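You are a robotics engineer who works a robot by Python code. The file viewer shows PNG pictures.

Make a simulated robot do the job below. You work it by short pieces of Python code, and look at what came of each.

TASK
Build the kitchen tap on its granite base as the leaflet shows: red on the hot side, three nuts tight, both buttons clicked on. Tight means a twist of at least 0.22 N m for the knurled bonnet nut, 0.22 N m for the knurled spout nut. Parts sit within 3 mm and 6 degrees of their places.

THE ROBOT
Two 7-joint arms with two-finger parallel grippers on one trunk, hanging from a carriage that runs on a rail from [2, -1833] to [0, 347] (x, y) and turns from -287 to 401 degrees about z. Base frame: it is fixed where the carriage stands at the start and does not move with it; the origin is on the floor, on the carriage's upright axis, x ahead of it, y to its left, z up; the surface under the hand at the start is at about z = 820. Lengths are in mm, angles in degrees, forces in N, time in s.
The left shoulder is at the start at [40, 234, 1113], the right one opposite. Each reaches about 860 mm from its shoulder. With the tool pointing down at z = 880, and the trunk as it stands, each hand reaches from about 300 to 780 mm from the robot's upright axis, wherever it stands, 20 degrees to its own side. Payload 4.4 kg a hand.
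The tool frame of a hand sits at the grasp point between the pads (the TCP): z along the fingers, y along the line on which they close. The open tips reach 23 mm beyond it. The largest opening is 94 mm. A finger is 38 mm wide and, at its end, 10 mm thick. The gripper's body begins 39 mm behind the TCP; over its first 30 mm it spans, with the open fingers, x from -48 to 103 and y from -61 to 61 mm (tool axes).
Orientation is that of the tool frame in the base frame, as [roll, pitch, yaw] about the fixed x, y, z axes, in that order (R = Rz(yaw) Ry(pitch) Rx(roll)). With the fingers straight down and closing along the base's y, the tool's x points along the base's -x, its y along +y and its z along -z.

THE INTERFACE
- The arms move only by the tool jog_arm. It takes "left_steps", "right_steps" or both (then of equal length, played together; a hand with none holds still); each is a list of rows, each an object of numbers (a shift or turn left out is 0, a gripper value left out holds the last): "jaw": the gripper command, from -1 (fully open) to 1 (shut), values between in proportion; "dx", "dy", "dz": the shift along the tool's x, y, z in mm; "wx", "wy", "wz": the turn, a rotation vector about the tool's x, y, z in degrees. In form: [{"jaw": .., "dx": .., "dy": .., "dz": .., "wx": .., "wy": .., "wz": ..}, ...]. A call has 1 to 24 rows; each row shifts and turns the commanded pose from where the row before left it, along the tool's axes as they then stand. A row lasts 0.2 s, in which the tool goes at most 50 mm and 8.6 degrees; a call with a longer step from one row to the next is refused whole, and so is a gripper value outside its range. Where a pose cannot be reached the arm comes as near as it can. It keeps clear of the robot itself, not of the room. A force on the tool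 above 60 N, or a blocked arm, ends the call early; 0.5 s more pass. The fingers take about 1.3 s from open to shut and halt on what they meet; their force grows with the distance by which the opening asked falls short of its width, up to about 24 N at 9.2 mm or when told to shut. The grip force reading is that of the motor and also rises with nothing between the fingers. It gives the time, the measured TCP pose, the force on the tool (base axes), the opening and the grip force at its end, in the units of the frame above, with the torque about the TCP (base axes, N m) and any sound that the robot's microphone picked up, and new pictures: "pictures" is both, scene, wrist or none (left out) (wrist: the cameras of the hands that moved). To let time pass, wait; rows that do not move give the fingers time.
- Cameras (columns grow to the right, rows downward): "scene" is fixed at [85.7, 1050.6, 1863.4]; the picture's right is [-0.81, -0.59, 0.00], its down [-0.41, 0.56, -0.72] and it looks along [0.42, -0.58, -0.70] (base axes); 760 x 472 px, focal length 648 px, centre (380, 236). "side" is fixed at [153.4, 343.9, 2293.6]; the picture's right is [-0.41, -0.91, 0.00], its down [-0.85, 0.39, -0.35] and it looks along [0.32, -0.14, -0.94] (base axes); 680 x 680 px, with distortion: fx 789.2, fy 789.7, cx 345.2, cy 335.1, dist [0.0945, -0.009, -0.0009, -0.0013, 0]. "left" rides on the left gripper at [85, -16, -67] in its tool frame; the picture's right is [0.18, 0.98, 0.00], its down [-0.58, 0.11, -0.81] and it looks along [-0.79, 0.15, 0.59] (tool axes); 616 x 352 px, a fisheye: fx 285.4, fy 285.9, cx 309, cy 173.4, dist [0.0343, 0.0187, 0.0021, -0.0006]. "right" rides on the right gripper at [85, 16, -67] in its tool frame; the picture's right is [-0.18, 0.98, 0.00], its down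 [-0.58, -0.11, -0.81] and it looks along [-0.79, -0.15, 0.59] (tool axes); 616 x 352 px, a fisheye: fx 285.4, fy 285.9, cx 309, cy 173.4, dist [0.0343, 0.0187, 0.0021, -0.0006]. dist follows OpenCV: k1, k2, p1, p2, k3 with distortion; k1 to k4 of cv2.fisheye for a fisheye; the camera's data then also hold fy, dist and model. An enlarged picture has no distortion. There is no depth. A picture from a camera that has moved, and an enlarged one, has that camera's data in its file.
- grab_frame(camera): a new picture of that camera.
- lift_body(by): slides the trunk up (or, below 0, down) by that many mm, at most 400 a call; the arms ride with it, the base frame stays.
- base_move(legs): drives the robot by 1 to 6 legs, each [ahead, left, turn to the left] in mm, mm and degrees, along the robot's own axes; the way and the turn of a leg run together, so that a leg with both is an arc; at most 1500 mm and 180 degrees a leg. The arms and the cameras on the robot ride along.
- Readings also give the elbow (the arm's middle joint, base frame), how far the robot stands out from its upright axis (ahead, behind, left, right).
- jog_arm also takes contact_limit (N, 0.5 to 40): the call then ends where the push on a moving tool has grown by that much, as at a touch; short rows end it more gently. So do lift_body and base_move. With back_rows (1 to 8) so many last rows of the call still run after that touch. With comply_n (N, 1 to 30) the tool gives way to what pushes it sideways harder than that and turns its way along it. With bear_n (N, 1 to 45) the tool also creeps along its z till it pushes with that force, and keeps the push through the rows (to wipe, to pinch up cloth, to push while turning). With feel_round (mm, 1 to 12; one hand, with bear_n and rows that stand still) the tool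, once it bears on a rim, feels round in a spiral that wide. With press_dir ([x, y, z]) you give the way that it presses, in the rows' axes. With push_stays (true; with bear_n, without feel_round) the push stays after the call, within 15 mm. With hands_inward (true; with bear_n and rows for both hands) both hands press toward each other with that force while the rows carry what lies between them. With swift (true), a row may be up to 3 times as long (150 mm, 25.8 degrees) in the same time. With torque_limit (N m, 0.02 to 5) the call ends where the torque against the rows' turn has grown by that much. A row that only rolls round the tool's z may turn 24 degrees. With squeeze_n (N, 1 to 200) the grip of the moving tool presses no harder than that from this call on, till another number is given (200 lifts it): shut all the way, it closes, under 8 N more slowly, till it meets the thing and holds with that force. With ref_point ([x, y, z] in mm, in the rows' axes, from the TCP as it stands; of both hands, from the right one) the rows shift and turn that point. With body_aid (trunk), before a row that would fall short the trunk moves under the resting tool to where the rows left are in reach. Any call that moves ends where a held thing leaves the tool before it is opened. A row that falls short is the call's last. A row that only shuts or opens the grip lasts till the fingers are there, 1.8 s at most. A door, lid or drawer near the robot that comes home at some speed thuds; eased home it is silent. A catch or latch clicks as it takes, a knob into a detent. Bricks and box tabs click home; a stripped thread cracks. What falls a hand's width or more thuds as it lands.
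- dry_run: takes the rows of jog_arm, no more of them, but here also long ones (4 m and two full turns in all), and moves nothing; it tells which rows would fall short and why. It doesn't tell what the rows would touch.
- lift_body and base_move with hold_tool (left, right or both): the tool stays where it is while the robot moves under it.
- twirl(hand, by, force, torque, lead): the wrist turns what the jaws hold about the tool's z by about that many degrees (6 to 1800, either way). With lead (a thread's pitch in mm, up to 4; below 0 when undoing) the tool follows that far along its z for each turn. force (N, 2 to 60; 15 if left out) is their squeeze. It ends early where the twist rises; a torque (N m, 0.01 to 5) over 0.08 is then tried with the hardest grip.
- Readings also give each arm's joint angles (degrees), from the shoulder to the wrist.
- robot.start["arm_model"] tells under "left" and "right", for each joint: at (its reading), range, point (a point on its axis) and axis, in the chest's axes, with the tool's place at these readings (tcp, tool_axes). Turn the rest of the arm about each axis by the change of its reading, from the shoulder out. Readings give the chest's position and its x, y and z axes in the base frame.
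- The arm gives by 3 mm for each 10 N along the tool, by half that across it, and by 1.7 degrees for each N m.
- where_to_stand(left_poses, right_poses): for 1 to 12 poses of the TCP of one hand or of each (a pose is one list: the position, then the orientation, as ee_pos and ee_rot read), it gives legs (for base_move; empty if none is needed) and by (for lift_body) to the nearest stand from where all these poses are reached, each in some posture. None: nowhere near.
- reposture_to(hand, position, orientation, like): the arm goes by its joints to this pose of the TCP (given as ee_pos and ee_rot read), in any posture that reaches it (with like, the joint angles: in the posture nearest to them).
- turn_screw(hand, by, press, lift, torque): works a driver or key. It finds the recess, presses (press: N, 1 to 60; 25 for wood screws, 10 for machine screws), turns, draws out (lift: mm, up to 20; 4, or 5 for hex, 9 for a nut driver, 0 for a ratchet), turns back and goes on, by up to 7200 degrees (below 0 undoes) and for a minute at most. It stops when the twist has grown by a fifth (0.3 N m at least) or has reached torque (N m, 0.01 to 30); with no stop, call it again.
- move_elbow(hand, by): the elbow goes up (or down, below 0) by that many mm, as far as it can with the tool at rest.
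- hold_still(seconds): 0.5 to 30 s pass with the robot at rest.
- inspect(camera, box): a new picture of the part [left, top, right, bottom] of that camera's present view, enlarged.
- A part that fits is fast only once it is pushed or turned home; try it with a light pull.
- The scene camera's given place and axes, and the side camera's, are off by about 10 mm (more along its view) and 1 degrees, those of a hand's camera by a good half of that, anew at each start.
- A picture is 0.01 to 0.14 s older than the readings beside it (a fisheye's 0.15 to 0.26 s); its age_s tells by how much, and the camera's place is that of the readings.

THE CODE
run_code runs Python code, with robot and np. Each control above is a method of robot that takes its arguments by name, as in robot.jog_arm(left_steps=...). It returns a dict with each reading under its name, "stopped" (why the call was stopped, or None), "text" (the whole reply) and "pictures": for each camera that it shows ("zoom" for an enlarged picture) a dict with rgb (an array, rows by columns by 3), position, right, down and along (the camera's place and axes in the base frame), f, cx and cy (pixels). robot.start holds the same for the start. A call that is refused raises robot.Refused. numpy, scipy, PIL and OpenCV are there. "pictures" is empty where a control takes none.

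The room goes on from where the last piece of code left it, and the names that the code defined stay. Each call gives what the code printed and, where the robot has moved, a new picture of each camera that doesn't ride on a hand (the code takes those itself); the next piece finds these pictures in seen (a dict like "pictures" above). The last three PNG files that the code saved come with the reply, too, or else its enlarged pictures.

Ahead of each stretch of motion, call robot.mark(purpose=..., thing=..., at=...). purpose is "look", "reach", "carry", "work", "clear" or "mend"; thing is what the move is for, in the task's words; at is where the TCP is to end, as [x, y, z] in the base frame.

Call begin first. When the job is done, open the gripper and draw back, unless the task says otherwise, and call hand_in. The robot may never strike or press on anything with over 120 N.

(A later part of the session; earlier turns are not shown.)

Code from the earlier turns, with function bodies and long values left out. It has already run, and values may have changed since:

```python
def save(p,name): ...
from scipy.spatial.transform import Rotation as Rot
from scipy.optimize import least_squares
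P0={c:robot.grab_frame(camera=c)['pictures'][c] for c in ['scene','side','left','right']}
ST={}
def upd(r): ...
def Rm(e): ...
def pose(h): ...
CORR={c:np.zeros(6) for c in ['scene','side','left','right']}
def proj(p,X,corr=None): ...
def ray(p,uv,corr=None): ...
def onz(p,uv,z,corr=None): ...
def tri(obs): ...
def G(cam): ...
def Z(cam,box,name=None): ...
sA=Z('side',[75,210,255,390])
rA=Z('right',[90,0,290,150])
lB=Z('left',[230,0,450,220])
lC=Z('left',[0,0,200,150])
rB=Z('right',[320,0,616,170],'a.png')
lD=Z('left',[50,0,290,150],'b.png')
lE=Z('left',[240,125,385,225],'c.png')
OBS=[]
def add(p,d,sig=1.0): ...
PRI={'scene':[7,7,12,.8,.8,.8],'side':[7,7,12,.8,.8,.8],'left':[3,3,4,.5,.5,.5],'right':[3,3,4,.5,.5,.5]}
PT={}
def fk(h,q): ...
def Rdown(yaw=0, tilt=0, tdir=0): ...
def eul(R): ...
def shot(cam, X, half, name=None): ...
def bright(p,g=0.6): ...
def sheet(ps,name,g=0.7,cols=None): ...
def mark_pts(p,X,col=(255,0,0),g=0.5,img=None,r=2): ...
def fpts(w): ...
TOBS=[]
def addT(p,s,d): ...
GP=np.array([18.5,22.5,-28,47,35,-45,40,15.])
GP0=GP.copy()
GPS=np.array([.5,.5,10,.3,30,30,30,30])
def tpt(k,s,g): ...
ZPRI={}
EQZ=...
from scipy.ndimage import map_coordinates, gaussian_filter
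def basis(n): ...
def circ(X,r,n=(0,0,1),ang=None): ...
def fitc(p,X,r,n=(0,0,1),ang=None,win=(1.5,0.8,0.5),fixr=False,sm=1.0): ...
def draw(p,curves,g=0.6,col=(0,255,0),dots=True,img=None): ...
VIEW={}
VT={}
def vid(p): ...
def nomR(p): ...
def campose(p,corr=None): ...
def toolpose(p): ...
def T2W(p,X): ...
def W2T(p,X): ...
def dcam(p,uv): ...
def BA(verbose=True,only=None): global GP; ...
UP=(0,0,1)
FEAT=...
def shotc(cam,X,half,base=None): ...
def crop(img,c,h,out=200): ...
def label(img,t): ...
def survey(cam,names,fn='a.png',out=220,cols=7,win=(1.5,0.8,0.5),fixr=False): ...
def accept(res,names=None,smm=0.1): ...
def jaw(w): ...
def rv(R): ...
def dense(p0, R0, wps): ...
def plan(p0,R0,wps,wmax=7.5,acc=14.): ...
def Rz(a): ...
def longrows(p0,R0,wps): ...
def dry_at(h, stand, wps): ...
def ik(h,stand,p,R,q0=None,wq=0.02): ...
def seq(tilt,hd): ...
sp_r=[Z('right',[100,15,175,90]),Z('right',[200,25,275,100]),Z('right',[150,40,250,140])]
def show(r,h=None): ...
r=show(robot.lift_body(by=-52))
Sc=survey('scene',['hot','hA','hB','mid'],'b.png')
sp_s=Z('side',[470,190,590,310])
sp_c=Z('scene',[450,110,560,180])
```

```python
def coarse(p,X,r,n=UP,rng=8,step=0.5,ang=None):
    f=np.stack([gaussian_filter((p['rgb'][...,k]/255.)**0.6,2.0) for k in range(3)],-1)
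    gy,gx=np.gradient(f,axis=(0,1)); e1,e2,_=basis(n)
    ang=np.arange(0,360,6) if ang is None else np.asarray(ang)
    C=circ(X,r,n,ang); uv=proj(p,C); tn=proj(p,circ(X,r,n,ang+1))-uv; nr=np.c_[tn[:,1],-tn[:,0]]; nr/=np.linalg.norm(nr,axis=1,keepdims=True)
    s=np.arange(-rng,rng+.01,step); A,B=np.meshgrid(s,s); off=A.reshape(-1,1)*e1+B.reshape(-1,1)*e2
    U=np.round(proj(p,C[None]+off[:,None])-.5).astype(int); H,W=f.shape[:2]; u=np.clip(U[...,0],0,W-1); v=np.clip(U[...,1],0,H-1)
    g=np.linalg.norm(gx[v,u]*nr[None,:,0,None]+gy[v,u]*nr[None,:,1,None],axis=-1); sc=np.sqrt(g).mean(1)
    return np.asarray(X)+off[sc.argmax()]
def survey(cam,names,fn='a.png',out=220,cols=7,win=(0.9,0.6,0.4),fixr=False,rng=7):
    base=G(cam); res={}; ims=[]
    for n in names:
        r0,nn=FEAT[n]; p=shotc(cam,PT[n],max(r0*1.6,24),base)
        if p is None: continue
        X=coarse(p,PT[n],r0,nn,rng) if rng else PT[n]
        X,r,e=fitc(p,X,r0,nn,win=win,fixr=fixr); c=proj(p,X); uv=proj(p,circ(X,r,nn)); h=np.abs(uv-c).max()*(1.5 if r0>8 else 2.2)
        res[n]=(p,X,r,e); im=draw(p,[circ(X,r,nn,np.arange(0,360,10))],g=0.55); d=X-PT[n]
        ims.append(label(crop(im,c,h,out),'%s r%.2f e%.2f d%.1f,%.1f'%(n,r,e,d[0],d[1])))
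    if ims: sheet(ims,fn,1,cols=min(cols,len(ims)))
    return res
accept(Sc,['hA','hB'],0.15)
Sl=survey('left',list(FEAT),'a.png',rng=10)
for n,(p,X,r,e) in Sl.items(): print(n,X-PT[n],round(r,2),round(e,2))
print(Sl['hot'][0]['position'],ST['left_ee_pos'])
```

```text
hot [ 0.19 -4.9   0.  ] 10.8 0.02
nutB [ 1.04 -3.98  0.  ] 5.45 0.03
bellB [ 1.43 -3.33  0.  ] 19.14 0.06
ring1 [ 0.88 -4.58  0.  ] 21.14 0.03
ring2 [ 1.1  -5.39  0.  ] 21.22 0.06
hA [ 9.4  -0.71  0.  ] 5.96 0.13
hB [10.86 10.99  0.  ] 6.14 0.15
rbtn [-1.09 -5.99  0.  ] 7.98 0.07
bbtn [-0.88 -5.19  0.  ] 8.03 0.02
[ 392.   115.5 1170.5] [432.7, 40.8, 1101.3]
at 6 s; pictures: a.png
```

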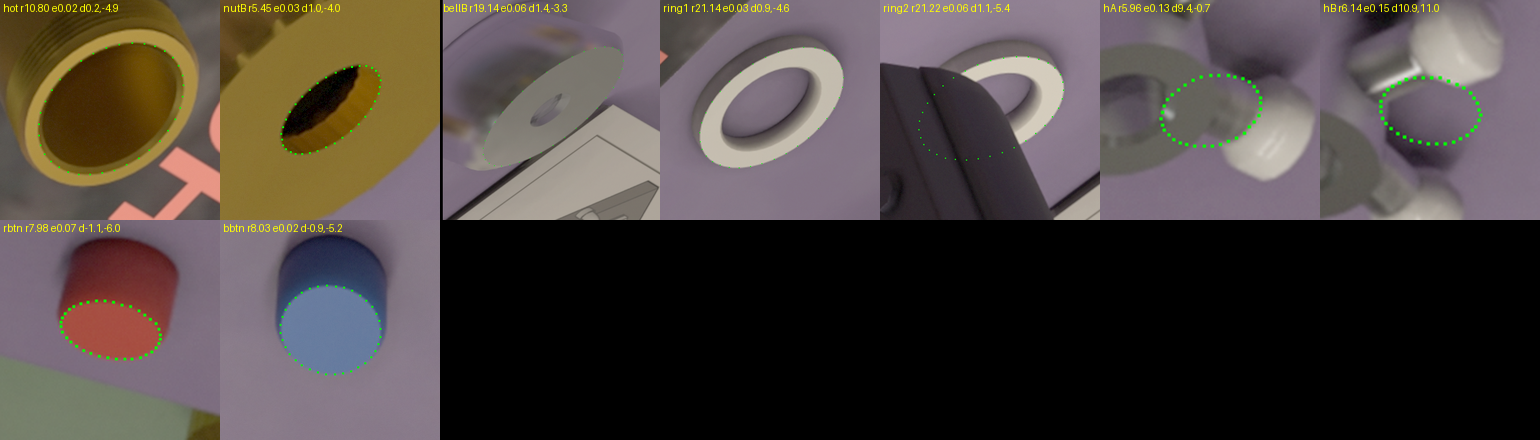

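```python
r=robot.grab_frame(camera='left'); print(r['text']); print(r.keys()); print(r['pictures']['left']['position'])
r=robot.dry_run(left_steps=[{'dz':0}]); print(r['text'],r.keys())
accept(Sl,['hot','nutB','bellB','ring1','rbtn','bbtn'])
BA(only=['hot','nutB','bellB','ring1','rbtn','bbtn','gh_m','mid','cold','ph_m','seat1'])
```

```text
taken
dict_keys(['stopped', 'text', 'taken', 'pictures'])
[ 392.   115.5 1170.5]
every row is in reach dict_keys(['stopped', 'text', 'every row is in reach', 'pictures'])
bbtn [484.51 -86.9  836.68] [0.91 0.68 1.62] si0.0 sc0.0 le0.1
bellB [733.16 213.84 865.02] [1.3  0.6  1.55] si0.0 sc0.0 le0.1 ri0.1 le0.0
cold [578.23 236.87 894.94] [1.05 0.51 1.64] sc1.0 ri1.9 le2.2 si0.0
gh_m [830.54 420.95 842.53] [1.61 1.   1.66] si0.1 sc0.1 le0.0 ri0.0
hot [578.9   34.49 894.95] [1.05 0.52 1.64] ri1.5 le0.9 si0.1 le0.1
mid [578.71 135.7  929.66] [1.05 0.48 1.86] sc2.8 ri1.0 si0.0
nutB [704.81 136.58 840.22] [1.25 0.53 1.59] si0.0 sc0.0 ri0.0 le0.1
ph_m [956.22 409.5  846.49] [1.92 1.12 1.74] le0.3 si0.0 sc0.0
rbtn [ 450.75 -345.3   836.69] [1.08 1.23 1.63] si0.0 sc0.1 le0.0
ring1 [704.71  57.04 831.3 ] [1.26 0.55 1.62] si0.0 sc0.0 ri0.0 le0.0
seat1 [498.57 454.83 839.5 ] [1.02 0.87 1.57] si0.0 sc0.0 le0.0
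scene [-0.84  3.91  1.96 -0.24  0.32 -0.29] [1.95 1.73 2.8  0.07 0.08 0.08]
side [-0.33 -3.63  6.16  0.   -0.25 -0.47] [2.25 2.87 2.5  0.11 0.09 0.08]
left [3.26 1.36 6.15 0.28 0.61 0.53] [0.26 0.54 1.11 0.08 0.09 0.08]
right [ -4.02  -0.33 -11.21  -0.09  -0.44  -0.17] [0.29 0.57 1.32 0.13 0.11 0.08]
('left', np.float64(335.5), np.float64(304.8), np.float64(1221.8)) [-0.08 -0.26  0.03  0.08 -0.03 -0.03]
('right', np.float64(502.3), np.float64(-62.9), np.float64(1155.1)) [ 0.02 -0.29  0.75 -0.   -0.    0.01]
('left', np.float64(392.0), np.float64(115.5), np.float64(1170.5)) [ 0.06  0.89 -0.83  0.    0.05  0.02]
gp [ 18.82  22.51 -28.94  48.68  25.52 -48.78  40.15  22.08] [0.4 0.5 0.9 0.1 0.2 0.5 0.4 1.  0.  0.  0.6 0.6 0.6 0.1 0.1 0.7 0.4 0.4 0.1 0.1]
at 6 s; pictures: scene, side
```

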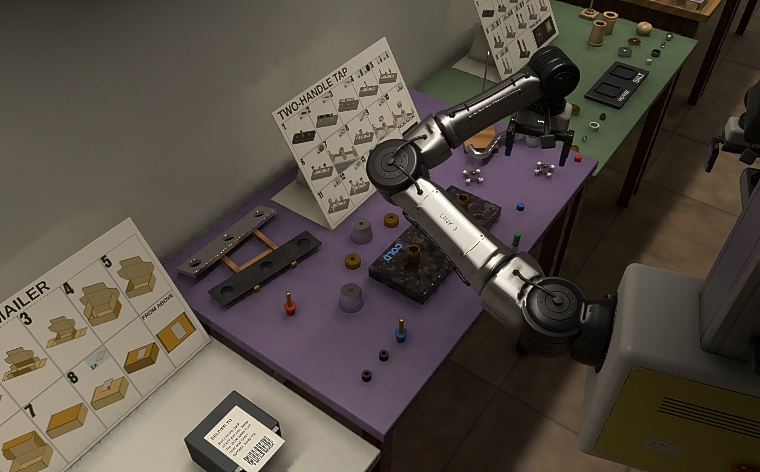

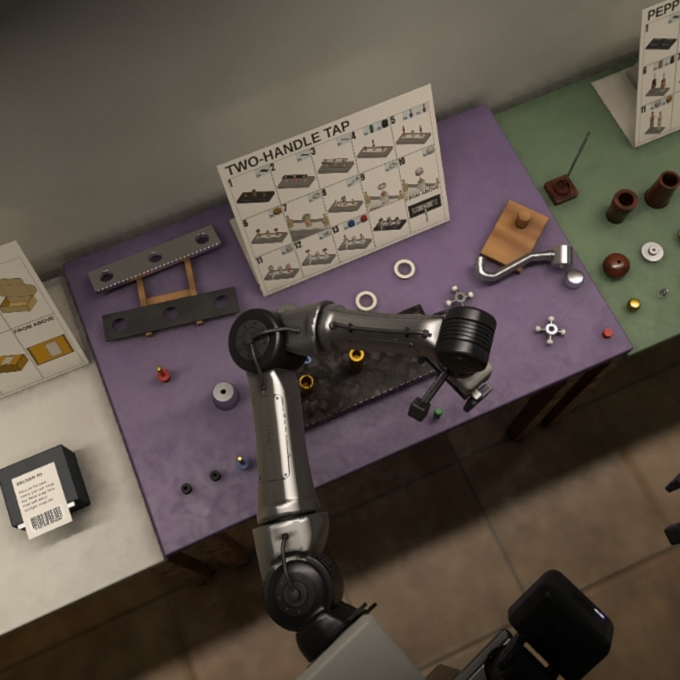

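```python
GP0[3]=47.8; GPS[3]=0.8
ga=(PT['gh_l']-PT['gh_r']); ga/=np.linalg.norm(ga); print(ga,np.degrees(np.arctan2(ga[0],ga[1])))
for uv in[(265,465),(292,460),(454,422),(480,417)]:
    X=onz(sA,uv,844); print((X-PT['gh_m'])@ga,(X-PT['gh_m'])@np.array([ga[1],-ga[0],0]))
MOUNT={'left':[],'right':[]}
def go(h,wps,pics=False,check=True,wmax=7.5,acc=14.,p0=None,**kw):
    p,R=pose(h) if p0 is None else p0; rows,poses=plan(p,R,wps,wmax,acc)
    if check:
        if len(rows)<=24: d=robot.dry_run(**{h+'_steps':rows})
        else:
            ix=np.unique(np.linspace(0,len(poses)-1,25).round().astype(int)); d=robot.dry_run(**{h+'_steps':longrows(p,R,[dict(p=poses[i][0],R=poses[i][1]) for i in ix[1:]])})
        if 'every row' not in d['text']: raise RuntimeError(d['text'])
    n=int(np.ceil(len(rows)/24)); k=int(np.ceil(len(rows)/n))
    for i in range(0,len(rows),k):
        last=i+k>=len(rows)
        r=robot.jog_arm(**{h+'_steps':rows[i:i+k]},**({'pictures':'wrist'} if pics and last else {}),**kw); upd(r)
        if r['stopped']: break
    show(r,h); e=pose(h)[0]-poses[-1][0]; print('  rows',len(rows),'err',e,rv(pose(h)[1]@poses[-1][1].T))
    if pics and h in r['pictures']:
        q=r['pictures'][h]; t,Rt=pose(h); MOUNT[h].append((Rt.T@(np.array(q['position'])-t),Rt.T@nomR(q))); print('  mount',MOUNT[h][-1][0],rv(MOUNT[h][-1][1]))
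    return r
g=PT['gh_m']+87*ga
robot.mark(purpose='reach',thing='gasket',at=[float(g[0]),float(g[1]),858])
r=go('left',[dict(p=[g[0]-10,g[1]-5,945],R=Rdown(-100),w=72,v=48)],pics=True)
save(bright(G('left'),.7),'a.png')
```

```text
[ 0.17  0.99 -0.  ] 9.905058639068164
54.21754383977668 -30.002969300448893
40.26806608290878 -30.62826679452651
-44.5742102262863 -30.011005002592732
-58.154689382774976 -30.514663087852753
t 11.0 left pos [834.3 502.6 946.4] rot [-179.9   -0.1   80. ] F [-0.5 -0.2 -0.1] T [-0.01  0.    0.  ] w 71.9 gf 0.0 q [ 81. 116. -80.  69.  93. -93. -75.]
  >> ["left joints allow a turn about the tool's z of: [90.0, -250.0]"]
  rows 17 err [-1.21  0.94  1.4 ] [0.12 0.08 0.  ]
  mount [ 84.1  -16.75 -67.32] [-44.67 -37.1   73.02]
at 11 s; pictures: scene, side, a.png
```

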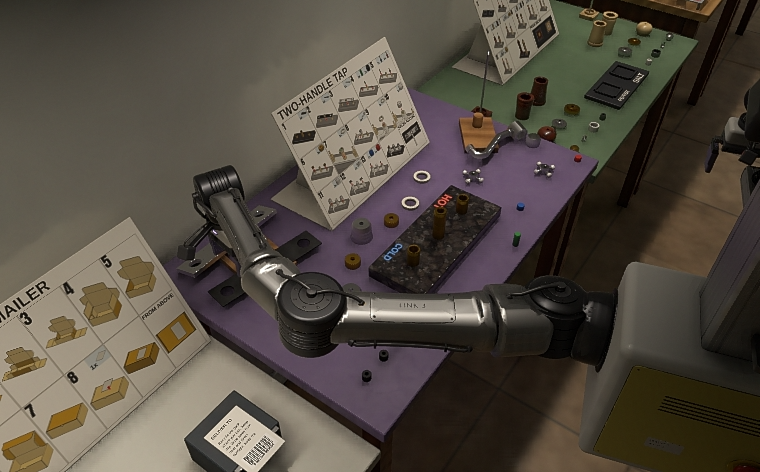

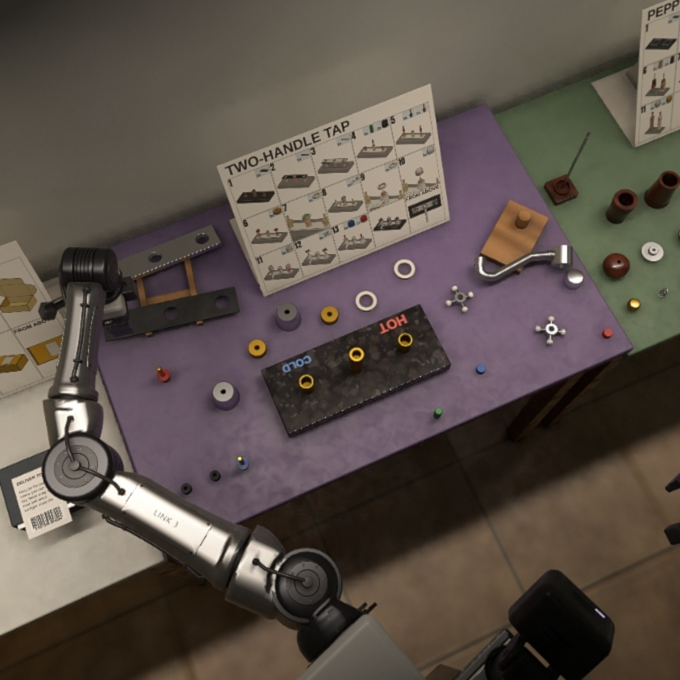

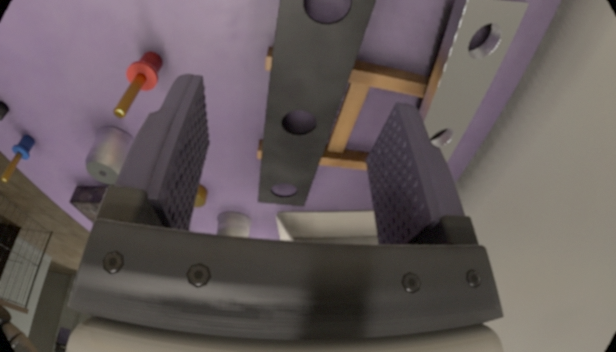

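```python
for h in('left','right'):
    t=np.array(robot.start[h+'_ee_pos']); Rt=Rm(robot.start[h+'_ee_rot']); q=P0[h]; MOUNT[h].append((Rt.T@(np.array(q['position'])-t),Rt.T@nomR(q)))
for h in MOUNT:
    for m in MOUNT[h]: print(h,m[0],(m[1].T*1000).round(1).ravel())
Sl=survey('left',list(FEAT),'a.png',rng=6)
for n,(p,X,r,e) in Sl.items(): print(n,X-PT[n],round(r,2),round(e,2))
pl1=Z('left',[340,0,540,180]); pl2=Z('left',[385,55,465,135])
sheet([pl1,pl2],'b.png',0.6)
```

```text
left [ 84.1  -16.75 -67.32] [ 185.   982.7    0.8 -580.   109.8 -807.2 -793.3  148.9  590.3]
left [ 85.2  -15.61 -65.87] [ 184.3  982.9   -2.2 -582.6  107.4 -805.6 -791.6  149.8  592.5]
right [ 85.33  15.65 -66.4 ] [-182.6  983.2   -0.6 -582.5 -108.7 -805.5 -792.  -146.8  592.6]
cold [-1.63 -2.04  0.  ] 10.66 0.1
hot [ 1.47 -0.26  0.  ] 10.91 0.17
mid [-0.9  -6.15  0.  ] 8.79 0.17
nutA [2.3  6.14 0.  ] 5.84 0.2
nutB [5.86 1.54 0.  ] 5.43 0.14
bellA [1.32 1.17 0.  ] 18.93 0.06
bellB [6.06 5.69 0.  ] 18.37 0.19
ring1 [3.8  4.11 0.  ] 21.12 0.15
ring2 [4.95 4.66 0.  ] 20.8 0.13
hA [-3.87  4.35  0.  ] 5.37 0.17
hB [ 3.71 -4.69  0.  ] 5.75 0.1
rbtn [-5.61 -6.    0.  ] 7.76 0.14
bbtn [6.17 6.19 0.  ] 7.85 0.18
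gh_l [1.7 1.2 0. ] 14.23 0.05
gh_m [1.61 1.39 0.  ] 14.25 0.05
gh_r [1.51 1.57 0.  ] 14.16 0.06
ph_l [ 2.15  1.22 -0.53] 14.28 0.07
ph_m [ 2.01  1.05 -0.49] 14.21 0.08
ph_r [-4.5  -6.51  0.92] 14.86 0.17
at 11 s; pictures: a.png, b.png
```

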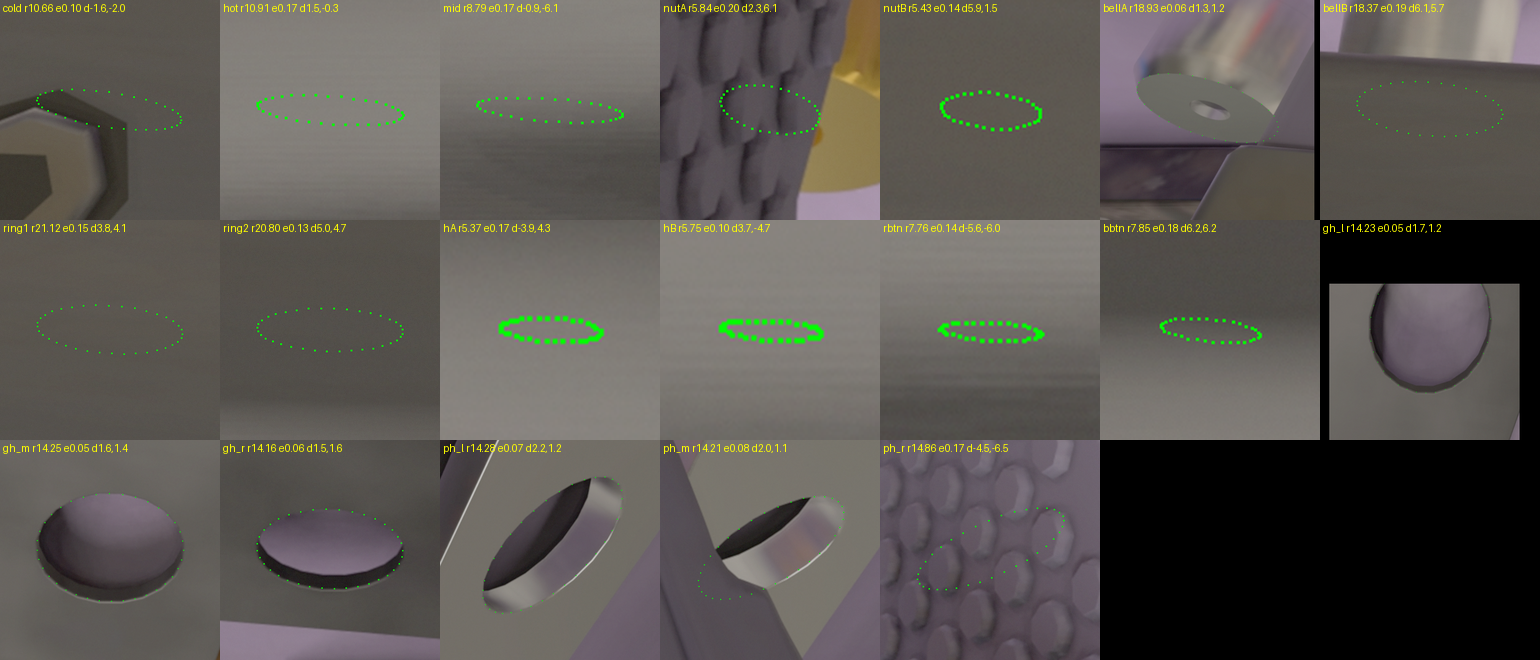

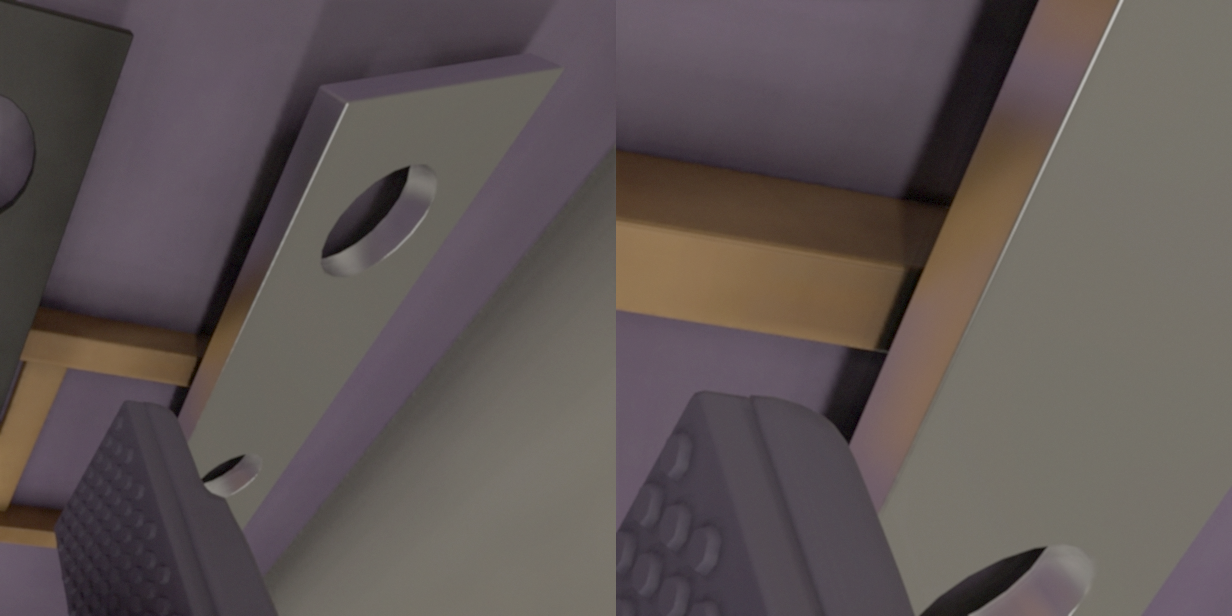

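```python
def mnt(h):
    s=1 if h=='left' else -1
    a=np.array([-0.7922,0.1487*s,0.5919]); a/=np.linalg.norm(a); r=np.cross([0,0,1.],-a); r/=np.linalg.norm(r); d=np.cross(a,r)
    return np.array([85.,-16*s,-66.8]),np.array([r,d,a]).T
print(mnt('left')[1].T,mnt('right')[1].T)
def settool(p):
    if p['cam'] in('left','right'):
        t,Rc=mnt(p['cam']); Rt=nomR(p)@Rc.T; p['tool']=(np.array(p['position'])-Rt@t,Rt)
        k=vid(p); VT[k]=p['tool'][0]
    return p
def G(cam):
    r=robot.grab_frame(camera=cam); p=dict(r['pictures'][cam]); p['cam']=cam; return settool(p)
def Z(cam,box,name=None):
    r=robot.inspect(camera=cam,box=[int(round(b)) for b in box]); p=dict(r['pictures']['zoom']); p['cam']=cam; settool(p)
    if name: save(p,name)
    return p
for o in OBS: settool(o[1])
for t in TOBS: settool(t[2])
for p in list(P0.values())+[rA,rB,lB,lC,lD,lE,pl1,pl2]+sp_r+[v[0] for v in Sl.values()]: settool(p)
accept(Sl,['bellA','gh_m','gh_r','ph_l','gh_l'])
add(pl1,dict(p_nl=(347,104),p_fl=(564,69),g_fl=(132,36)),1.5)
VS=np.array([.6,.6,.6,.07,.07,.07]); GP0[3]=47.7; GPS[3]=0.4
Ss=survey('side',['cold','mid','hot','seat1','seat2','ph_r'],'a.png',rng=0); accept(Ss)
BA()
```

```text
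[[ 0.18  0.98 -0.  ]
 [-0.58  0.11 -0.81]
 [-0.79  0.15  0.59]] [[-0.18  0.98  0.  ]
 [-0.58 -0.11 -0.81]
 [-0.79 -0.15  0.59]]
b_fl [647.69 303.84 851.26] [1.15 1.11 1.4 ] si0.6 sc0.5
b_fr [648.   -32.13 851.26] [1.28 1.21 1.4 ] si1.0 ri1.2 le0.9
b_nl [511.69 302.45 851.26] [1.26 1.29 1.4 ] sc0.9 le1.6
b_nr [512.36 -31.7  851.26] [0.9 1.  1.4] si1.0 ri0.3 le0.5
bbtn [485.36 -87.18 834.52] [0.68 0.67 0.98] si0.0 sc0.0 le0.0
bellA [633.63 384.35 863.11] [0.52 0.55 0.89] si0.0 sc0.0 le0.0 le0.0
bellB [734.74 213.85 863.1 ] [0.5  0.49 0.89] si0.0 sc0.0 le0.0 ri0.0 le0.0
blue [498.23 400.54 884.13] [0.96 0.94 1.35] le0.5 sc0.3
cold [579.44 237.06 892.99] [0.59 0.5  1.07] sc1.1 ri1.9 le2.2 si0.0
g_fl [882.13 545.94 840.62] [0.73 0.83 0.95] si0.5 sc0.5 le1.3 le0.1
g_fr [835.92 287.41 840.62] [0.99 0.89 0.95] si0.5 sc0.3 le0.6
g_nl [827.47 554.8  840.62] [1.03 1.02 0.95] si0.1 sc0.6 le1.4
g_nr [781.3  297.15 840.62] [0.98 0.85 0.95] si0.6 sc1.2 le0.7
gh_l [850.09 521.1  840.63] [0.63 0.74 0.95] si0.1 sc0.0 le0.1 le0.1
gh_m [832.57 421.31 840.63] [0.57 0.65 0.94] si0.1 sc0.1 le0.0 ri0.0 le0.0
gh_r [814.98 321.54 840.64] [0.54 0.57 0.94] si0.1 sc0.0 le0.0 ri0.0 le0.1
green [437.49  30.28 853.21] [1.1  1.93 2.85] si1.3 le0.5 sc2.7
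hA [ 632.75 -115.17  841.52] [0.67 0.65 0.93] si0.0 le0.0 ri0.0 sc0.1
hB [ 500.42 -246.83  841.53] [0.79 0.85 0.94] si0.0 sc0.0
hot [579.93  34.34 892.99] [0.65 0.55 1.07] ri1.4 le0.9 le0.0 si0.0
mid [579.74 135.71 927.84] [0.68 0.53 1.52] sc2.9 ri0.9 si0.0
nutA [698.88 293.73 838.21] [0.5  0.51 0.89] si0.1 sc0.0 le0.1 ri0.0
nutB [706.29 136.48 838.23] [0.52 0.48 0.89] si0.0 sc0.0 ri0.0 le0.0
p_fl [980.25 542.14 844.23] [1.5  0.93 1.78] si0.9 sc0.7 le0.8 le0.2
p_fr [989.65 278.99 830.03] [1.77 1.06 2.04] si0.4 sc0.1 le0.4
p_nl [926.64 538.99 858.3 ] [1.09 0.9  1.62] si0.1 sc1.0 le0.2 le0.1
p_nr [937.71 276.53 842.51] [1.71 1.04 2.06] si0.4 sc0.7 le1.1
ph_l [954.39 510.79 850.18] [0.76 0.8  1.05] le0.3 si0.0 sc0.1 le0.1
ph_m [958.56 409.72 844.66] [0.75 0.73 1.07] le0.3 si0.0 sc0.0
ph_r [962.92 308.58 839.23] [1.14 0.68 1.85] sc0.2 le0.6 si0.0
rbtn [ 451.31 -345.95  834.52] [0.9  1.02 0.99] si0.0 sc0.0 le0.0
red [717.5  476.71 884.13] [1.05 0.88 1.35] si0.2 sc0.6 le0.5
ring1 [706.16  56.78 829.24] [0.56 0.51 0.9 ] si0.0 sc0.0 ri0.0 le0.0
ring2 [738.69 -43.89 829.25] [0.64 0.58 0.91] si0.0 sc0.0 le0.0 ri0.0
seat1 [499.88 455.47 837.4 ] [0.61 0.63 0.9 ] sc0.0 le0.0 si0.0
seat2 [498.99 511.44 837.39] [0.65 0.68 0.9 ] sc0.0 le0.0 si0.0
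scene [-1.89  4.7   0.83 -0.24  0.31 -0.23] [1.63 1.62 2.28 0.06 0.07 0.06]
side [-0.04 -1.89  5.64  0.08 -0.27 -0.41] [2.12 2.65 2.27 0.1  0.08 0.07]
left [3.69 0.25 7.63 0.21 0.61 0.59] [0.26 0.51 0.94 0.07 0.07 0.06]
right [-4.08 -1.1  -9.97 -0.11 -0.48 -0.13] [0.28 0.54 1.06 0.13 0.1  0.08]
('left', np.float64(335.5), np.float64(304.8), np.float64(1221.8)) [-0.03 -0.46  0.17  0.04 -0.03 -0.02]
('right', np.float64(502.3), np.float64(-62.9), np.float64(1155.1)) [ 0.15 -0.43  0.73 -0.01 -0.    0.  ]
('left', np.float64(392.0), np.float64(115.5), np.float64(1170.5)) [-0.09  1.43 -0.91  0.02  0.04  0.01]
('left', np.float64(832.5), np.float64(588.2), np.float64(1013.9)) [-0.05  0.02 -0.06 -0.02 -0.01  0.01]
gp [ 18.66  22.46 -28.49  48.33  25.11 -48.09  39.94  21.97] [0.4 0.4 0.8 0.  0.2 0.6 0.5 0.9 0.  0.  0.7 0.6 0.5 0.1 0.1 0.9 0.4 0.4 0.1 0.1]
at 11 s; pictures: a.png
```

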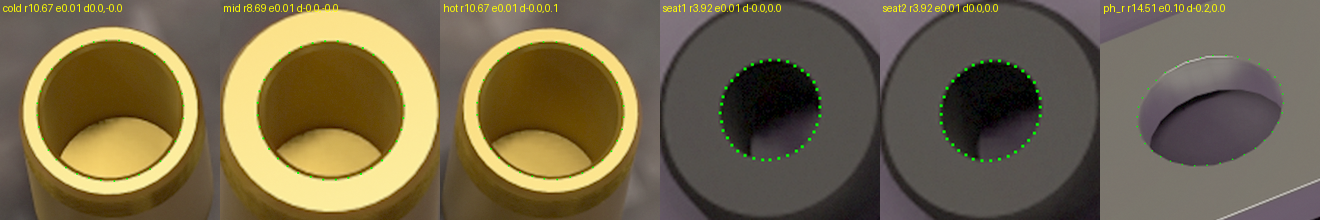

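```python
import inspect as _i
DIST=[('hot','cold',203.2),('gh_l','gh_r',203.2),('ph_l','ph_m',101.6),('hot','mid',101.6)]
def BA(verbose=True,only=None):
    global GP
    names=sorted({o[0] for o in OBS}); names=[n for n in names if sum(o[0]==n for o in OBS)>=2]
    obs=[o for o in OBS if o[0] in names]; cams=list(CORR)
    X0=[PT[n] if n in PT else tri([(o[1],o[2]) for o in obs if o[0]==n])[0] for n in names]
    views=list({vid(o[1]):1 for o in obs if 'tool' in o[1]}); nv=len(views)
    al=[(o[1],o[2],o[3]) for o in obs]+[(t[2],t[3],3.5) for t in TOBS]; N=len(obs)
    ci=np.array([cams.index(a[0]['cam']) for a in al]); vi=np.array([views.index(vid(a[0])) if ('tool' in a[0] and i<N) else nv for i,a in enumerate(al)])
    On=np.array([a[0]['position'] for a in al]); Rn=np.array([nomR(a[0]) for a in al]); Tn=np.array([a[0]['tool'][0] if 'tool' in a[0] else np.zeros(3) for a in al])
    Dc=np.array([dcam(a[0],a[1]) for a in al]); Bs=np.array([basis(d)[:2] for d in Dc])
    sg=np.array([a[2]*np.linalg.norm(dcam(a[0],a[1]+np.array([.707,.707]))-d) for a,d in zip(al,Dc)])
    pi=np.array([names.index(o[0]) for o in obs]); TR=np.array([t[2]['tool'][1] for t in TOBS])
    eq=[[names.index(n) for n in g if n in names] for g in EQZ]; eq=[e for e in eq if len(e)>1]
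    ds=[(names.index(a),names.index(b),d) for a,b,d in DIST]
    pr=np.array([PRI[c] for c in cams]); i0=32+6*nv
    def res(x,raw=False):
        C=x[:24].reshape(4,6); gp=x[24:32]; V=np.r_[x[32:i0].reshape(-1,6),np.zeros((1,6))]; X=x[i0:].reshape(-1,3)
        W=np.r_[X[pi],Tn[N:]+np.einsum('nij,nj->ni',TR,np.array([tpt(t[0],t[1],gp) for t in TOBS]))]
        Q=Rot.from_rotvec(np.radians(V[:,3:])).as_matrix()[vi]; RC=Rot.from_rotvec(np.radians(C[:,3:])).as_matrix()[ci]
        W=np.einsum('nji,nj->ni',Q,W-Tn-V[vi,:3])+Tn
        Y=np.einsum('nji,nj->ni',RC,np.einsum('nji,nj->ni',Rn,W-On)-C[ci,:3]); dist=np.linalg.norm(Y,axis=1,keepdims=True)
        e=np.einsum('nki,ni->nk',Bs,Y/dist)
        if raw: return np.linalg.norm(e*dist,axis=1)
        r=[(e/sg[:,None]).ravel(),(C/pr).ravel(),(gp-GP0)/GPS,(V[:-1]/VS).ravel()]
        r+=[[(X[names.index(n),2]-z)/sz] for n,(z,sz) in ZPRI.items() if n in names]
        r+=[(X[e_,2]-X[e_,2].mean())/0.1 for e_ in eq]
        r+=[[(np.linalg.norm((X[a]-X[b])[:3 if names[a][0]=='p' else 2])-d)/0.12 for a,b,d in ds]]
        return np.concatenate(r)
    s=least_squares(res,np.r_[np.concatenate([CORR[c] for c in cams]),GP,np.ravel([VIEW[v] for v in views]),np.ravel(X0)],loss='soft_l1',f_scale=2,max_nfev=40,x_scale='jac')
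    for i,c in enumerate(cams): CORR[c]=s.x[6*i:6*i+6]
    GP=s.x[24:32]; er=res(s.x,True)
    sd=np.sqrt(np.diag(np.linalg.inv(s.jac.T@s.jac)))
    for i,v in enumerate(views): VIEW[v]=s.x[32+6*i:38+6*i]
    for i,n in enumerate(names):
        PT[n]=s.x[i0+3*i:i0+3+3*i]
        if verbose and (only is None or n in only): print(n,PT[n],sd[i0+3*i:i0+3+3*i],' '.join(o[1]['cam'][:2]+'%.1f'%er[j] for j,o in enumerate(obs) if o[0]==n))
    if verbose:
        for i,c in enumerate(cams): print(c,CORR[c],sd[6*i:6*i+6])
        for v in views[-6:]: print(v[0],np.array(v[1:4]),VIEW[v])
        print('gp',GP)
BA(only=['gh_l','gh_m','gh_r','hot','mid','cold','b_nl','ring1'])
def go(h,wps,pics=False,check=True,wmax=7.5,acc=14.,p0=None,pre=(),post=(),**kw):
    p,R=pose(h) if p0 is None else p0; rows,poses=plan(p,R,wps,wmax,acc)
    if check:
        if len(rows)<=24: d=robot.dry_run(**{h+'_steps':rows})
        else:
            ix=np.unique(np.linspace(0,len(poses)-1,25).round().astype(int)); d=robot.dry_run(**{h+'_steps':longrows(p,R,[dict(p=poses[i][0],R=poses[i][1]) for i in ix[1:]])})
        if 'every row' not in d['text']: raise RuntimeError(d['text'])
    rows=list(pre)+rows+list(post)
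    n=int(np.ceil(len(rows)/24)); k=int(np.ceil(len(rows)/n))
    for i in range(0,len(rows),k):
        last=i+k>=len(rows)
        r=robot.jog_arm(**{h+'_steps':rows[i:i+k]},**({'pictures':'wrist'} if pics and last else {}),**kw); upd(r)
        if r['stopped']: break
    show(r,h); e=pose(h)[0]-poses[-1][0]; q=G(h)['tool']; print('  rows',len(rows),'err',e,rv(pose(h)[1]@poses[-1][1].T),'cam err',q[0]-poses[-1][0],rv(q[1]@poses[-1][1].T))
    return r
def best(h):
    # mean of the reading and the pose that the hand camera's place implies
    t,R=pose(h); q=G(h)['tool']; return (t+q[0])/2, R@Rot.from_rotvec(np.radians(rv(R.T@q[1])/2)).as_matrix()
ga=(PT['gh_l']-PT['gh_r']); ga/=np.linalg.norm(ga); gyaw=-90-np.degrees(np.arctan2(ga[0],ga[1]))
g=PT['gh_m']+87*ga; g[2]=PT['gh_m'][2]-3-2.5+23; print(g,gyaw)
r=go('left',[dict(p=g+[0,0,35],R=Rdown(gyaw),v=30,r=15),dict(p=g,v=14)],p0=best('left'))
a=Z('left',[150,40,470,260],'a.png')
```

```text
b_nl [511.38 302.66 851.12] [1.18 1.21 1.37] sc0.9 le1.6
cold [579.3  237.13 892.89] [0.55 0.47 0.99] sc1.1 ri1.9 le2.2 si0.0
gh_l [850.52 521.84 840.42] [0.59 0.59 0.94] si0.0 sc0.0 le0.1 le0.1
gh_m [832.97 421.78 840.41] [0.53 0.57 0.93] si0.1 sc0.1 le0.0 ri0.0 le0.0
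gh_r [815.36 321.76 840.42] [0.5  0.55 0.93] si0.1 sc0.0 le0.0 ri0.1 le0.1
hot [579.84  33.96 892.89] [0.61 0.48 0.99] ri1.5 le0.9 le0.0 si0.0
mid [579.64 135.56 927.78] [0.63 0.48 1.28] sc2.9 ri1.0 si0.0
ring1 [706.32  56.48 829.02] [0.55 0.49 0.89] si0.0 sc0.0 ri0.0 le0.0
scene [-1.84  4.71 -2.14 -0.24  0.3  -0.24] [1.54 1.55 1.32 0.06 0.06 0.06]
side [ 0.33 -1.82  2.62  0.09 -0.28 -0.41] [1.83 2.57 1.24 0.1  0.07 0.06]
left [3.75 0.32 6.98 0.22 0.61 0.58] [0.24 0.5  0.78 0.07 0.07 0.06]
right [ -4.14  -1.05 -10.63  -0.14  -0.49  -0.14] [0.27 0.54 0.92 0.12 0.1  0.08]
left [ 335.5  304.8 1221.8] [-0.16 -0.28  0.35  0.05 -0.04 -0.02]
right [ 502.3  -62.9 1155.1] [ 0.24 -0.91  0.74 -0.01 -0.    0.  ]
left [ 392.   115.5 1170.5] [-0.35  0.74 -0.82  0.02  0.05  0.01]
left [ 832.5  588.2 1013.9] [ 0.26  0.37 -0.28 -0.01 -0.01  0.01]
gp [ 18.79  22.48 -28.75  48.59  25.47 -48.49  40.03  22.01]
[848.03 507.47 857.91] -99.96767506729881
t 12.9 left pos [847.1 506.9 859.4] rot [-179.9   -0.1   80. ] F [0.2 0.6 0. ] T [ 0.02 -0.02 -0.03] w 71.9 gf 0.1 q [ 85. 113. -96.  64.  97. -81. -78.]
  >> ["left joints allow a turn about the tool's z of: [90.0, -250.0]"]
  rows 7 err [-0.93 -0.57  1.49] [ 0.12  0.08 -0.03] cam err [ 0.21 -1.53  1.95] [0.02 0.19 0.01]
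at 13 s; pictures: scene, side, a.png
```

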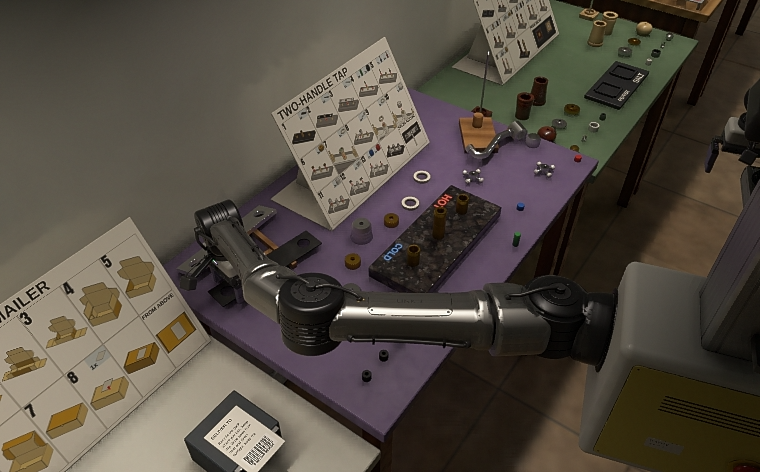

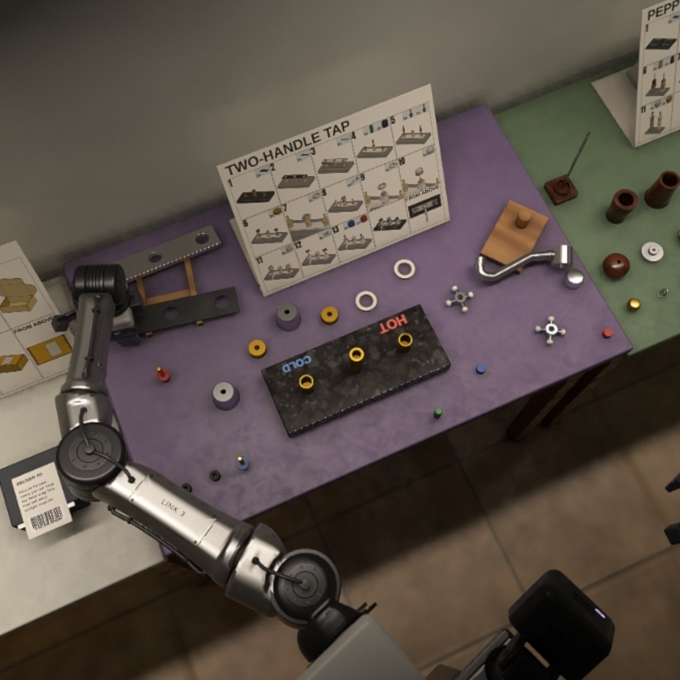

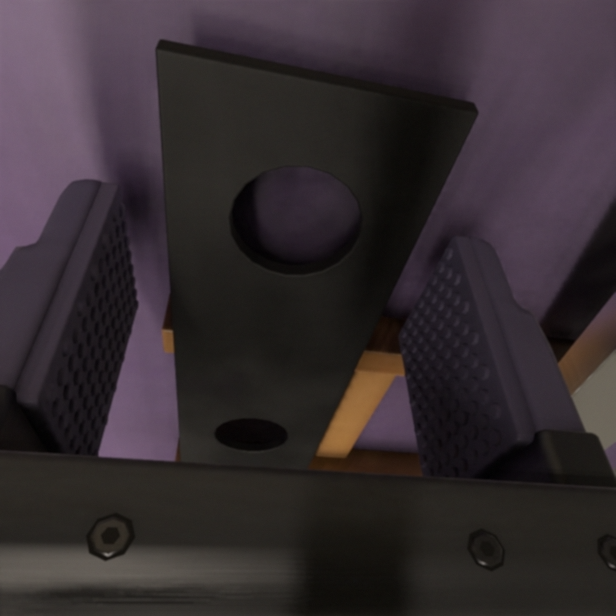

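```python
Sl=survey('left',['gh_l','gh_m','ph_l','ph_m'],'a.png',rng=4,out=300)
accept(Sl,['gh_l','gh_m']); BA(only=['gh_l','gh_m','gh_r','hot','mid','cold','b_nl','ring1'])
p=Sl['gh_l'][0]; print(W2T(p,PT['gh_l']),W2T(p,PT['gh_m']),toolpose(p)[0])
f1=Z('left',[120,60,260,200]); f2=Z('left',[340,80,480,220])
sheet([mark_pts(p,T2W(p,fpts(71.9)),g=0.4) for p in(f1,f2)],'b.png',1)
```

```text
b_nl [511.45 302.65 850.83] [1.15 1.21 1.34] sc0.9 le1.5
cold [579.36 237.09 892.63] [0.51 0.46 0.96] sc1.1 ri1.9 le2.2 si0.0
gh_l [850.71 521.79 840.01] [0.47 0.53 0.87] si0.1 sc0.0 le0.1 le0.1 le0.1
gh_m [833.13 421.74 839.99] [0.43 0.52 0.87] si0.1 sc0.1 le0.0 ri0.0 le0.0 le0.1
gh_r [815.5  321.71 840.02] [0.42 0.5  0.87] si0.1 sc0.0 le0.0 ri0.1 le0.1
hot [579.87  33.91 892.64] [0.58 0.47 0.96] ri1.4 le0.9 le0.0 si0.0
mid [579.7  135.51 927.48] [0.59 0.47 1.25] sc2.9 ri1.0 si0.0
ring1 [706.39  56.4  828.68] [0.51 0.46 0.84] si0.0 sc0.0 ri0.0 le0.0
scene [-2.18  4.74 -2.1  -0.25  0.31 -0.24] [1.48 1.55 1.3  0.06 0.06 0.05]
side [ 0.17 -1.88  2.72  0.08 -0.28 -0.41] [1.82 2.56 1.23 0.1  0.07 0.06]
left [3.75 0.31 7.1  0.22 0.61 0.58] [0.24 0.5  0.74 0.07 0.07 0.06]
right [ -4.11  -1.04 -10.49  -0.12  -0.51  -0.14] [0.26 0.53 0.88 0.12 0.09 0.08]
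left [ 335.5  304.8 1221.8] [-0.14 -0.28  0.2   0.05 -0.03 -0.03]
right [ 502.3  -62.9 1155.1] [ 0.23 -0.94  0.64 -0.01 -0.    0.  ]
left [ 392.   115.5 1170.5] [-0.32  0.79 -0.97  0.02  0.05  0.  ]
left [ 832.5  588.2 1013.9] [ 0.45  0.43 -0.54 -0.01 -0.01  0.01]
left [847.4 592.4 926.7] [-0.21 -0.07  0.56 -0.02  0.    0.01]
gp [ 18.77  22.48 -28.71  48.54  25.45 -48.43  39.98  21.99]
[16.15 -0.05 20.4 ] [-85.43  -0.09  20.46] [848.03 505.87 860.42]
at 13 s; pictures: a.png, b.png
```

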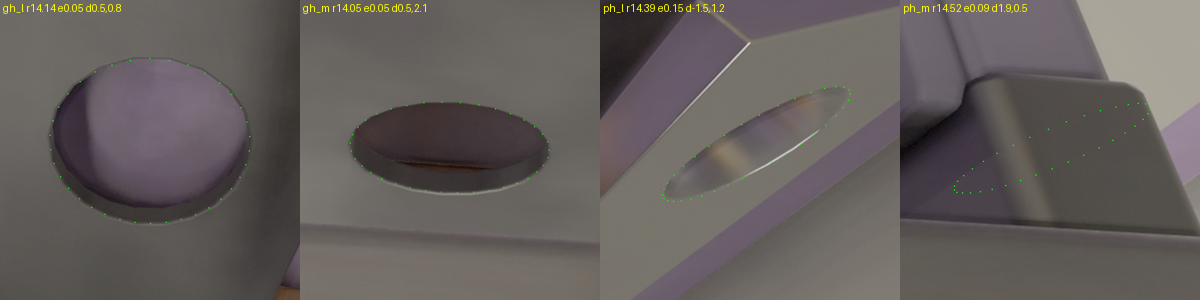

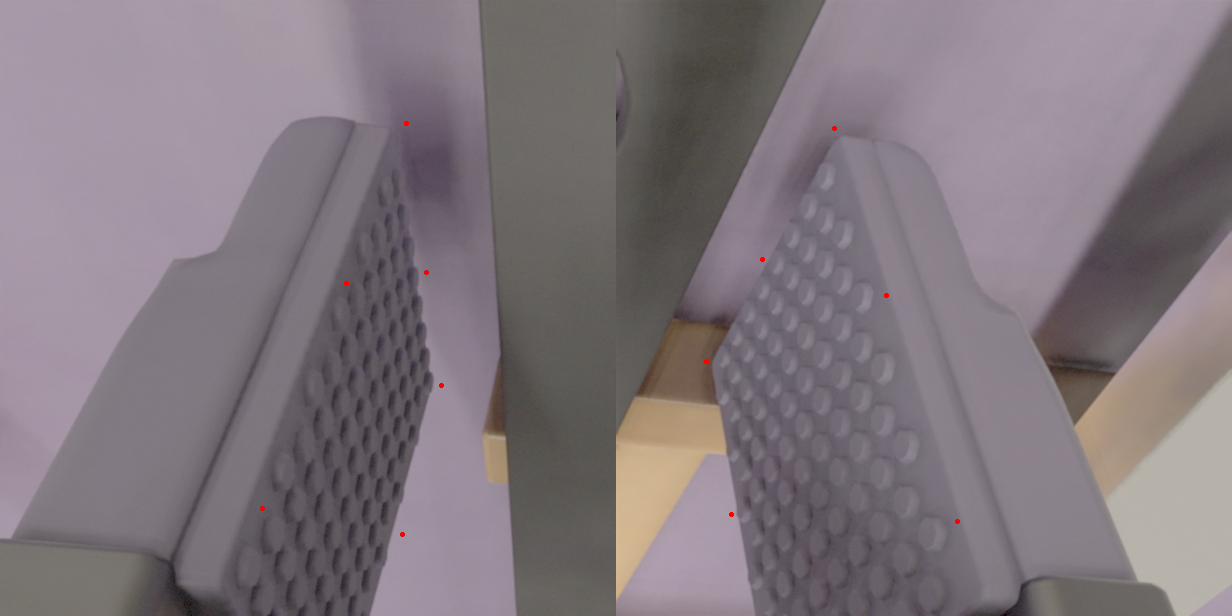

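```python
r=show(robot.jog_arm(left_steps=[{'dz':3.2},{'jaw':1}],squeeze_n=18),'left')
assert 49<r['left_grip_width']<56
pa=PT['cold']-PT['hot']; pa[2]=0; pa/=np.linalg.norm(pa); pyaw=-90-np.degrees(np.arctan2(pa[0],pa[1])); print(pyaw)
MID=(PT['cold']+PT['hot'])/2
tg=MID+85.4*pa; tg[2]=958
robot.mark(purpose='carry',thing='gasket',at=[float(tg[0]),float(tg[1]),874])
t,R=best('left')
r=go('left',[dict(p=t+[0,0,70],v=25,r=35),dict(p=[700,450,975],R=Rdown(-95),v=45,r=70),dict(p=tg+[0,0,4],R=Rdown(pyaw),v=45)],p0=(t,R))
a=Z('left',[150,20,470,260],'a.png')
```

```text
t 14.3 left pos [849.2 507.2 856.8] rot [-179.9   -0.1   80. ] F [-0.6  0.3  0.2] T [ 0.04  0.02 -0.01] w 55.6 gf 16.8 q [ 85. 113. -97.  63.  97. -81. -78.]
  >> ["left joints allow a turn about the tool's z of: [90.0, -250.0]"]
-89.85803293791454
t 17.8 left pos [581.  218.6 960. ] rot [179.9   0.   90.4] F [-0.7 -0.5 -0.7] T [ 0.06 -0.02 -0.01] w 55.7 gf 16.4 q [ 77. 104. -68. 124.  98. -96.   4.]
  >> ["left joints allow a turn about the tool's z of: [170.0, -160.0]"]
  rows 15 err [ 1.6 -2.3 -2. ] [ 0.   -0.1   0.26] cam err [ 1.09 -3.21 -1.57] [-0.   -0.07  0.2 ]
at 18 s; pictures: scene, side, a.png
```

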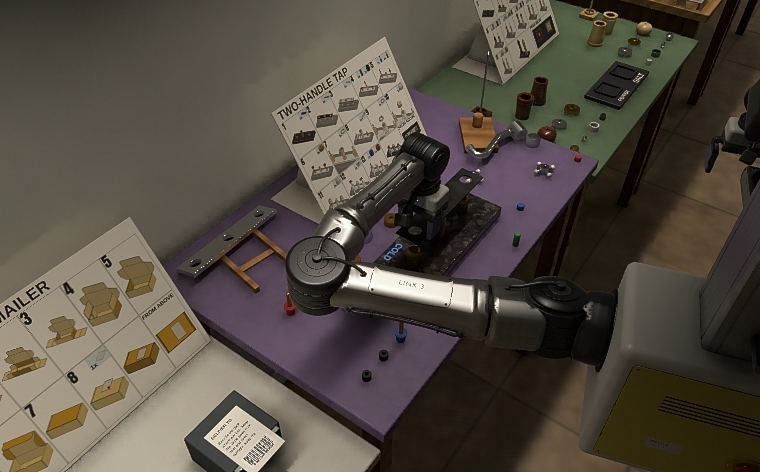

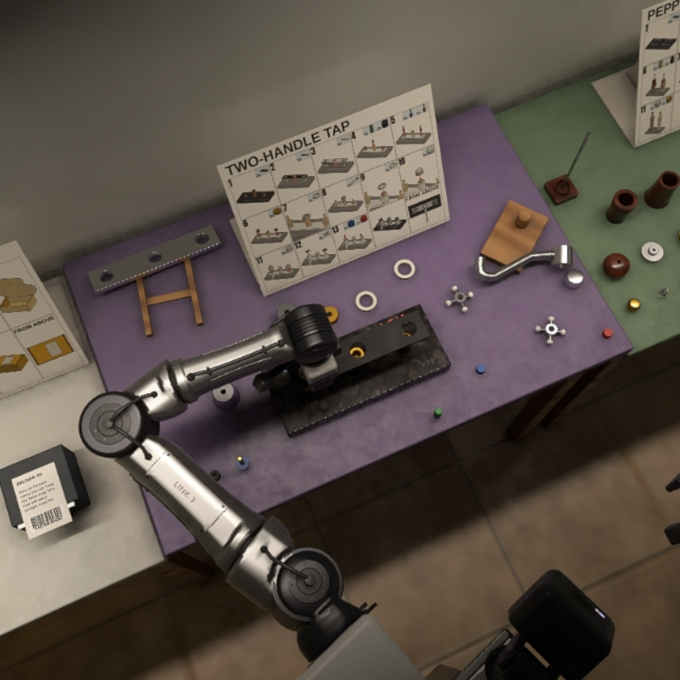

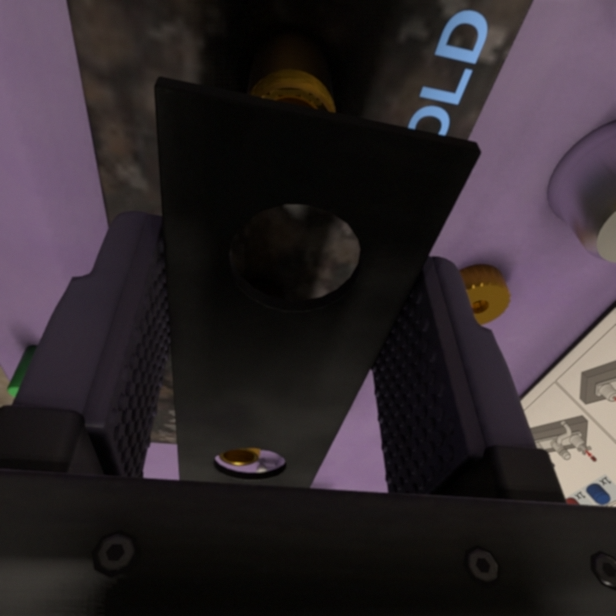

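```python
def look(cam,X,r,n=UP,rng=5,ang=None,half=None,fixr=False,win=(0.9,0.6,0.4),out=260,tag=''):
    p=shotc(cam,X,half or max(r*1.6,24))
    if p is None: return None
    X1=coarse(p,X,r,n,rng,ang=ang) if rng else np.array(X,float)
    X1,r1,e=fitc(p,X1,r,n,ang=ang,win=win,fixr=fixr); c=proj(p,X1); uv=proj(p,circ(X1,r1,n)); h=np.abs(uv-c).max()*(1.5 if r>8 else 2.2)
    im=draw(p,[circ(X1,r1,n,np.arange(0,360,10) if ang is None else np.asarray(ang)[::2])],g=0.5)
    IMS.append(label(crop(im,c,h,out),'%s %s r%.2f e%.2f'%(tag,cam,r1,e)))
    return dict(p=p,X=X1,r=r1,e=e,uv=c)
IMS=[]
def flush(fn='a.png',cols=6):
    if IMS: sheet(list(IMS),fn,1,cols=min(cols,len(IMS)))
    IMS.clear()
def tri2(*fs): return tri([(f['p'],f['uv']) for f in fs])
p=G('left'); HL=[T2W(p,[x,0,17.3]) for x in(16.2,-85.4,-187)]
fl_=look('left',HL[0],14.27,tag='l'); fm_=look('left',HL[1],14.27,tag='m'); sm_=look('side',HL[1],14.27,tag='m'); sr_=look('side',HL[2],14.27,tag='r'); cr_=look('scene',HL[2],14.27,tag='r')
flush()
for f in(fl_,fm_,sm_,sr_,cr_): print(f['X'],f['r'])
print(tri2(fm_,sm_),tri2(sr_,cr_)); print(PT['cold'],PT['mid'],PT['hot'])
```

```text
[580.09 235.5  943.13] 13.857533556283313
[580.35 129.6  943.14] 14.460438156136007
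[581.27 132.3  943.14] 14.349878414599118
[580.91  30.64 943.14] 14.341737476206431
[581.47  29.15 943.14] 14.26983995581269
(array([580.45, 132.58, 944.67]), array([0.32, 0.32])) (array([580.46,  31.05, 944.84]), array([0.08, 0.08]))
[579.36 237.09 892.63] [579.7  135.51 927.48] [579.87  33.91 892.64]
at 18 s; pictures: a.png
```

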